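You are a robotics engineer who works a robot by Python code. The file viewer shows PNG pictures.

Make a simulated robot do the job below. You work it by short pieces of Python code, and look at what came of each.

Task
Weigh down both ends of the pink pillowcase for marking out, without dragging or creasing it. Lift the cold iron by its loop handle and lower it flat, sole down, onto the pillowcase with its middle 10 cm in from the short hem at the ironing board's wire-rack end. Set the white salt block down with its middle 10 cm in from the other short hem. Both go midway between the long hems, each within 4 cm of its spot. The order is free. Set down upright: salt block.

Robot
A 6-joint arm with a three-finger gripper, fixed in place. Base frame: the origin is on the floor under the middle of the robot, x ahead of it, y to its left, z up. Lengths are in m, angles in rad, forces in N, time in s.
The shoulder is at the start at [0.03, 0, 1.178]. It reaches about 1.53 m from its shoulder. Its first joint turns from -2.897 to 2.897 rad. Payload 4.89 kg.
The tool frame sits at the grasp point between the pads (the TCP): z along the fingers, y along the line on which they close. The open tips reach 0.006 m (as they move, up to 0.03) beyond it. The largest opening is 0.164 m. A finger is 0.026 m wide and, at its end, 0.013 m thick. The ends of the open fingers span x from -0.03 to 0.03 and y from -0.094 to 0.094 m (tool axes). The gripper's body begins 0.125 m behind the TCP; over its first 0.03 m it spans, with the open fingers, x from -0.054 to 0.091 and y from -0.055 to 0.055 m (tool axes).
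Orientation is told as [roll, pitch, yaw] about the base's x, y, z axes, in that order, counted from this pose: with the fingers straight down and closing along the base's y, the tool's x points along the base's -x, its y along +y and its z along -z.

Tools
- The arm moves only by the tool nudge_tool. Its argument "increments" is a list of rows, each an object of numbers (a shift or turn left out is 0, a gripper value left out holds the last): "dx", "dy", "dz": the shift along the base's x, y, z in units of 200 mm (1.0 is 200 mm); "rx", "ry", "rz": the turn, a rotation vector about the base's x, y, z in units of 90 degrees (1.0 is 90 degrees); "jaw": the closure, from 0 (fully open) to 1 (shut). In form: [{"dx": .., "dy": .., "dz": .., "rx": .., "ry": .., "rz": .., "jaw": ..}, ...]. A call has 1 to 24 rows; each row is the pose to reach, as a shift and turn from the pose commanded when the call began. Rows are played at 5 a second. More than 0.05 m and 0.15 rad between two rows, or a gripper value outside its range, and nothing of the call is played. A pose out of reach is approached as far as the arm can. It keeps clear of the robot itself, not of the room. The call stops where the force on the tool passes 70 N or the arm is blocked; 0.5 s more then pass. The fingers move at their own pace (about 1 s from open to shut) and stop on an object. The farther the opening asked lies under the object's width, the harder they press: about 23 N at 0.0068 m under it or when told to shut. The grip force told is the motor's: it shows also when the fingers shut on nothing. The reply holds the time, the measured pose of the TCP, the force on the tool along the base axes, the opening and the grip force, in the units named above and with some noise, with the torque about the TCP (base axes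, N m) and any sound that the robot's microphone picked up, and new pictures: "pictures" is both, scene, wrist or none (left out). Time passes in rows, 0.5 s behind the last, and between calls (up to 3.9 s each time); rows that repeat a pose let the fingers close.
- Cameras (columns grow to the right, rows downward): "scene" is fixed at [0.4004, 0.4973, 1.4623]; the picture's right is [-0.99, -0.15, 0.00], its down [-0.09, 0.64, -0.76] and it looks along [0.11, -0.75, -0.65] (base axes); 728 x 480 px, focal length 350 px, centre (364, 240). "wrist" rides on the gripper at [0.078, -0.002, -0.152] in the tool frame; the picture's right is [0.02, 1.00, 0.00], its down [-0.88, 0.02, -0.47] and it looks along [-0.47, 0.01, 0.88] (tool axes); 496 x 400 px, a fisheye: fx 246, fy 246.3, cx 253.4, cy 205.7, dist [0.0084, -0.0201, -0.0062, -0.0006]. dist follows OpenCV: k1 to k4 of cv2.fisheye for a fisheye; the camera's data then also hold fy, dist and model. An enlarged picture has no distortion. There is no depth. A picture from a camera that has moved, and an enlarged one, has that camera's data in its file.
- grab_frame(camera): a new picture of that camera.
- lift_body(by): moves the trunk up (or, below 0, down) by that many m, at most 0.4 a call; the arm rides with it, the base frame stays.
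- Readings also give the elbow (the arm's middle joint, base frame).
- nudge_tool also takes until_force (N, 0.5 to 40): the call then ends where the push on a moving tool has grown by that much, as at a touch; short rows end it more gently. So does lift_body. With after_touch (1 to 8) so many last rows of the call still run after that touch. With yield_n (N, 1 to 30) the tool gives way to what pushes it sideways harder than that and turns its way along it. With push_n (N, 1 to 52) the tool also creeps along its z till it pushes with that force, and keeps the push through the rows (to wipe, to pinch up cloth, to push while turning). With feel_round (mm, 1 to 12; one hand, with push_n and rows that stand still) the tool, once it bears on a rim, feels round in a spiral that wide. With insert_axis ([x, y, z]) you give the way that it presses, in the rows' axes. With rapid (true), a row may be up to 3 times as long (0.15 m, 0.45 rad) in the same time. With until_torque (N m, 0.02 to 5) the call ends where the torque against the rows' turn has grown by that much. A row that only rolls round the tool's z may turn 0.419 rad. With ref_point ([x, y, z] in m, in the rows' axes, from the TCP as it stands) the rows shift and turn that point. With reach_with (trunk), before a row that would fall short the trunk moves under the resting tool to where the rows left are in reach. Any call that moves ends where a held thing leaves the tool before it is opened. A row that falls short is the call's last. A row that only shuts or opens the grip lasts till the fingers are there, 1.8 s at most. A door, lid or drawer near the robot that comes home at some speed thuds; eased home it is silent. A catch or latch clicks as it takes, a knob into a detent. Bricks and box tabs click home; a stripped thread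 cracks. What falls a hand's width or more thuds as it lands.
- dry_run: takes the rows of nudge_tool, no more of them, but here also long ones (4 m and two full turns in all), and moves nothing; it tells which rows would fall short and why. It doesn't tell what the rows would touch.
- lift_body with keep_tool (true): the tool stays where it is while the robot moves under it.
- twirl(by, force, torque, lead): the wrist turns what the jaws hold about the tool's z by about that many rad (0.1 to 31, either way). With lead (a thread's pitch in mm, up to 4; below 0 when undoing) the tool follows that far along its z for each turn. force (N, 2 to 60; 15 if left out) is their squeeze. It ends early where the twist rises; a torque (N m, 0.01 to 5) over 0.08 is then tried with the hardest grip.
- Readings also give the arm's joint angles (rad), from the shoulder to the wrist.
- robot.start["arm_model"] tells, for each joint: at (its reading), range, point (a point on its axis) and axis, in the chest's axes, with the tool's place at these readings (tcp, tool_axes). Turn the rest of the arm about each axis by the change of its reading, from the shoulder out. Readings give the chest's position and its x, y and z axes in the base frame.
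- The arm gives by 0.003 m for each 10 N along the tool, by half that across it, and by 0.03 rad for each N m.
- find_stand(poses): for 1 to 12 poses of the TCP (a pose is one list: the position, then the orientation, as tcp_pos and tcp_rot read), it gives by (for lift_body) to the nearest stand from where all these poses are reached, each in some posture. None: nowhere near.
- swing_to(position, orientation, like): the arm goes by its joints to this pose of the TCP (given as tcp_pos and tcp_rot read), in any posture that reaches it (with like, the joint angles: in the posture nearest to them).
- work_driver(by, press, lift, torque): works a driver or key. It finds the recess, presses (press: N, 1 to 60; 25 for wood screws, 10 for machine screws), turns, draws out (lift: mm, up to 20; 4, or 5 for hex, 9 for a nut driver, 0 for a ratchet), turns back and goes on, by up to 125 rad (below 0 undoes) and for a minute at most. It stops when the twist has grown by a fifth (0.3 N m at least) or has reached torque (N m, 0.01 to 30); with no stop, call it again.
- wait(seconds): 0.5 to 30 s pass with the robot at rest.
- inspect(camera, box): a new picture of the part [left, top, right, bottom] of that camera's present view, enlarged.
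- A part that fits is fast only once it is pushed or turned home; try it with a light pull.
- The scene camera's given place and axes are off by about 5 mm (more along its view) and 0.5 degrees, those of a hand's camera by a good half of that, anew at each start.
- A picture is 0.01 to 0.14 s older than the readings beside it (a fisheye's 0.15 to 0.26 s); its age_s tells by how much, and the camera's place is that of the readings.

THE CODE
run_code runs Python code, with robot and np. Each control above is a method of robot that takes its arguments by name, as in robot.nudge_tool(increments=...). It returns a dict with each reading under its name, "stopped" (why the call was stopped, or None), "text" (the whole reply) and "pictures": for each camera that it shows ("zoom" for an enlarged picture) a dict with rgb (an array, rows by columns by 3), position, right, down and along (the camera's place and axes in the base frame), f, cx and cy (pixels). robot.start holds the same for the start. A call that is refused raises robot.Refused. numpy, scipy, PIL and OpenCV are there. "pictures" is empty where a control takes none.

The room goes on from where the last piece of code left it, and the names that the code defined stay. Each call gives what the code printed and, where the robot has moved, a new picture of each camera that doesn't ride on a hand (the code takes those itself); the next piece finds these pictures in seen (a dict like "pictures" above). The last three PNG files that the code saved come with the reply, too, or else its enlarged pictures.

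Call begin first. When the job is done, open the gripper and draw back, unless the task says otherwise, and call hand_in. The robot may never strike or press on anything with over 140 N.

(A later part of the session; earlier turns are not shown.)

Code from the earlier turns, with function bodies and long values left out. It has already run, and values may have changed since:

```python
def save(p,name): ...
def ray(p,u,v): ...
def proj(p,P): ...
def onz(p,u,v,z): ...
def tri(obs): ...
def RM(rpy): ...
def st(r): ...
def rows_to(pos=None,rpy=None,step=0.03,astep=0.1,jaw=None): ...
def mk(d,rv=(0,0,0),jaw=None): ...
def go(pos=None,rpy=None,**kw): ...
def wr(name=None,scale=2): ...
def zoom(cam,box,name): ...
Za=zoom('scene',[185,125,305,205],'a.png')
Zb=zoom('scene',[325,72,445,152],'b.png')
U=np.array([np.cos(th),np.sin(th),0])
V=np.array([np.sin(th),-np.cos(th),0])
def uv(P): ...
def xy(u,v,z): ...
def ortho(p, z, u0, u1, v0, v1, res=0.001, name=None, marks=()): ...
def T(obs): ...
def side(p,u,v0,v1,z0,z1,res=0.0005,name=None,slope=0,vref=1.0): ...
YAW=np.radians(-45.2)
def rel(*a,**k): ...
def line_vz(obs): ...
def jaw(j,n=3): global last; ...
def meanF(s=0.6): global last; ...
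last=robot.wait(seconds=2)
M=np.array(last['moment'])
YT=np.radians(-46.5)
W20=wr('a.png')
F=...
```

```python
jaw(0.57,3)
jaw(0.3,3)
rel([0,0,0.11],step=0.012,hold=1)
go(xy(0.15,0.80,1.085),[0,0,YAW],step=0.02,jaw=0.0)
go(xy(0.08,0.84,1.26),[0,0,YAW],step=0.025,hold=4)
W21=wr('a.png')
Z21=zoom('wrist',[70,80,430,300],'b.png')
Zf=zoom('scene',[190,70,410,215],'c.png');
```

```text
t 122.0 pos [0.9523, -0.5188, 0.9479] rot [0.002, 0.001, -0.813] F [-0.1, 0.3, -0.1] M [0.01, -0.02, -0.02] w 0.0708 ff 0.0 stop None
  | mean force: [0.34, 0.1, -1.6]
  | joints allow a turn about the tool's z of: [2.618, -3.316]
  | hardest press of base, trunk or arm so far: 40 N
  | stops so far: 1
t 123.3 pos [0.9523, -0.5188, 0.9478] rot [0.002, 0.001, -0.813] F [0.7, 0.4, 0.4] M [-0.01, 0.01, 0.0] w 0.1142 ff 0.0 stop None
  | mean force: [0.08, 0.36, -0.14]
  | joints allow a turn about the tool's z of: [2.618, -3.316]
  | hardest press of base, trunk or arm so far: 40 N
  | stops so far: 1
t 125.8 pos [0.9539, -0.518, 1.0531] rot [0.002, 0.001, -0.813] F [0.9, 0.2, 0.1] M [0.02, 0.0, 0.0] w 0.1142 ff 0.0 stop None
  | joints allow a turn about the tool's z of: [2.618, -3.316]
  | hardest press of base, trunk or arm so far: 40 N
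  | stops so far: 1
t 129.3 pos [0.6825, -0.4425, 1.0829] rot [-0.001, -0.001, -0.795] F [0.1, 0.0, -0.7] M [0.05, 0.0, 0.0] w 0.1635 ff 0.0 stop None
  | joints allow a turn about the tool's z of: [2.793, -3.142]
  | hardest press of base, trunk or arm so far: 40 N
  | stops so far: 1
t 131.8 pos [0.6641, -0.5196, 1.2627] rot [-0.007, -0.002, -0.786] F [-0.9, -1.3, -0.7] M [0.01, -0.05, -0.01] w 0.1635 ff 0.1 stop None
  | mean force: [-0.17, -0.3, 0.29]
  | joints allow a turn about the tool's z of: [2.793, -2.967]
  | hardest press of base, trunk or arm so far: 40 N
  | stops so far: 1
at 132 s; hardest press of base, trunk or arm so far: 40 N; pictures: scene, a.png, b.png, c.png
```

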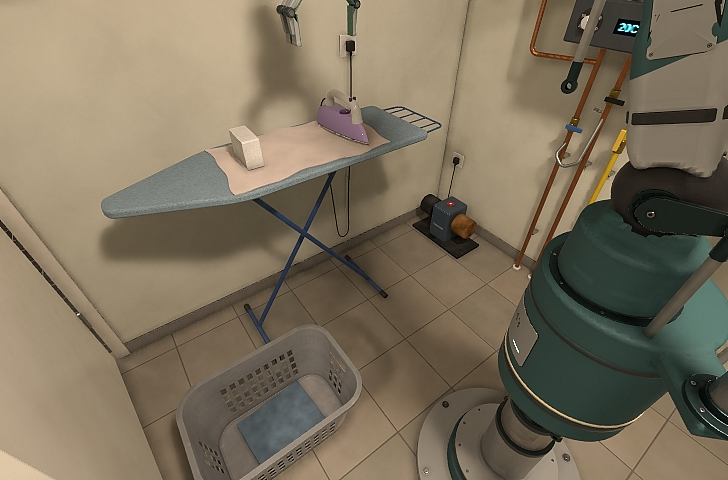

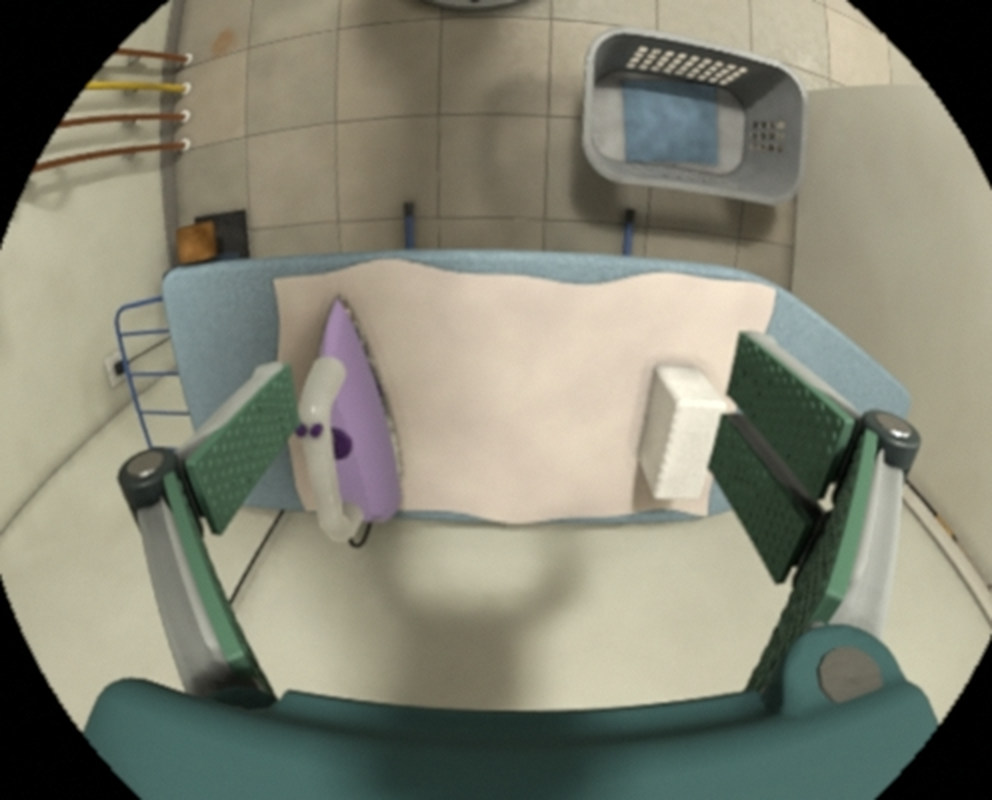

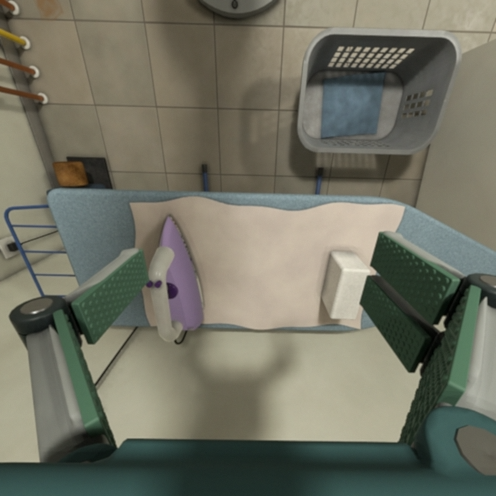

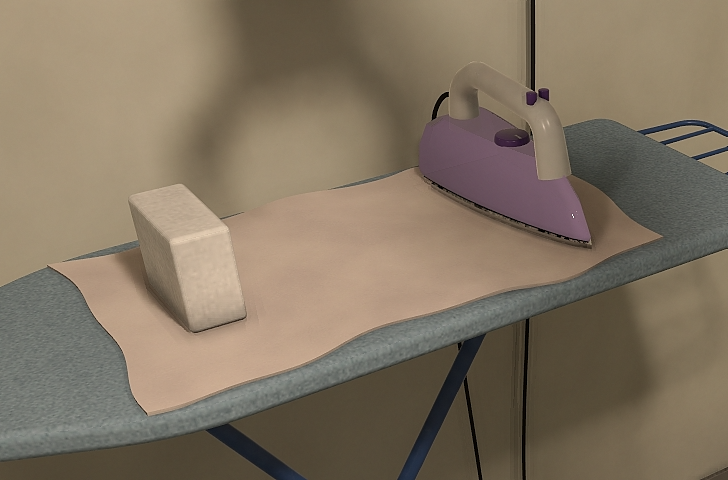

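```python
ortho(W21,0.884,-0.35,0.5,0.8,1.3,name='a.png',marks=[(-0.12,1.039),(0.281,1.048)]);
z=0.885
print('corners now ',[uv(onz(Zf,u,v,z))[:2] for u,v in [(148,411),(48,266),(663,236)]])
print('corners then',uv(onz(Za,302,418,z))[:2],uv(onz(Za,120,151,z))[:2],uv(onz(Zb,397,416,z))[:2])
print('wrist: nose',uv(onz(W21,339/2,296/2,0.889)),'salt base',uv(onz(W21,657/2,366/2,0.884)),uv(onz(W21,697/2,368/2,0.884)),uv(onz(W21,641/2,458/2,0.884)))
print('buttons',uv(onz(W21,309/2,430/2,1.026)))
last=robot.wait(seconds=3);
Zg=zoom('scene',[190,70,410,215],'c.png'); print(np.abs(Zg['rgb'].astype(int)-Zf['rgb']).mean())
```

```text
corners now  [array([0.3913, 0.8936]), array([0.3626, 1.2433]), array([-0.223 ,  0.8825])]
corners then [0.3924 0.8912] [0.3625 1.2453] [-0.2232  0.882 ]
wrist: nose [-0.1129  0.8946  0.889 ] salt base [0.257  0.9853 0.884 ] [0.3096 0.987  0.884 ] [0.2535 1.117  0.884 ]
buttons [-0.1139  0.9898  1.026 ]
0.817290521978022
at 135 s; hardest press of base, trunk or arm so far: 40 N; pictures: scene, a.png, c.png
```

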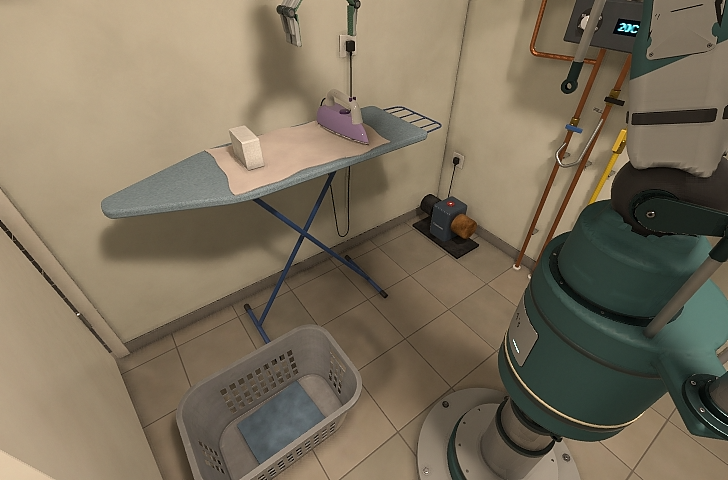

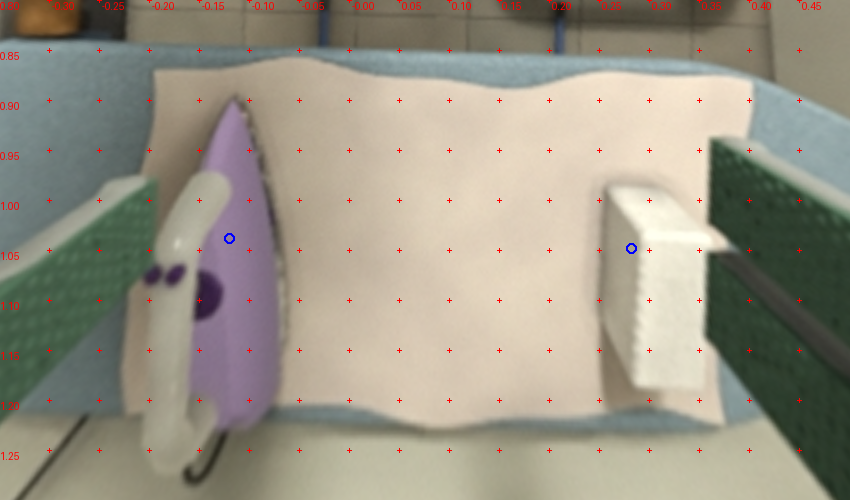

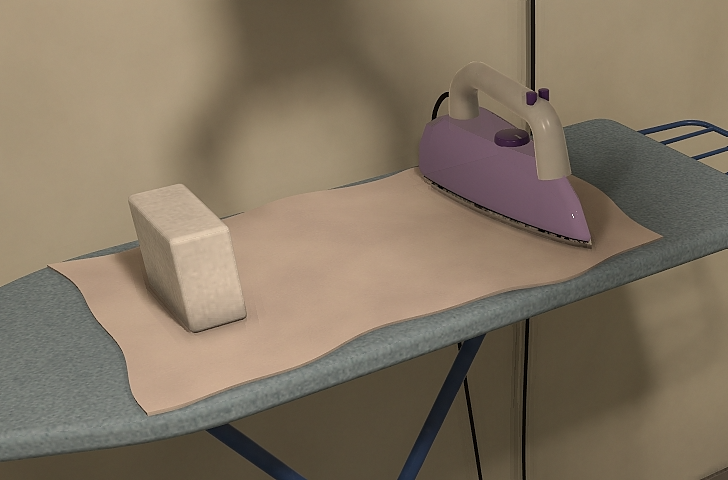

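Request:
hand_in()

```text
Handed in.
```

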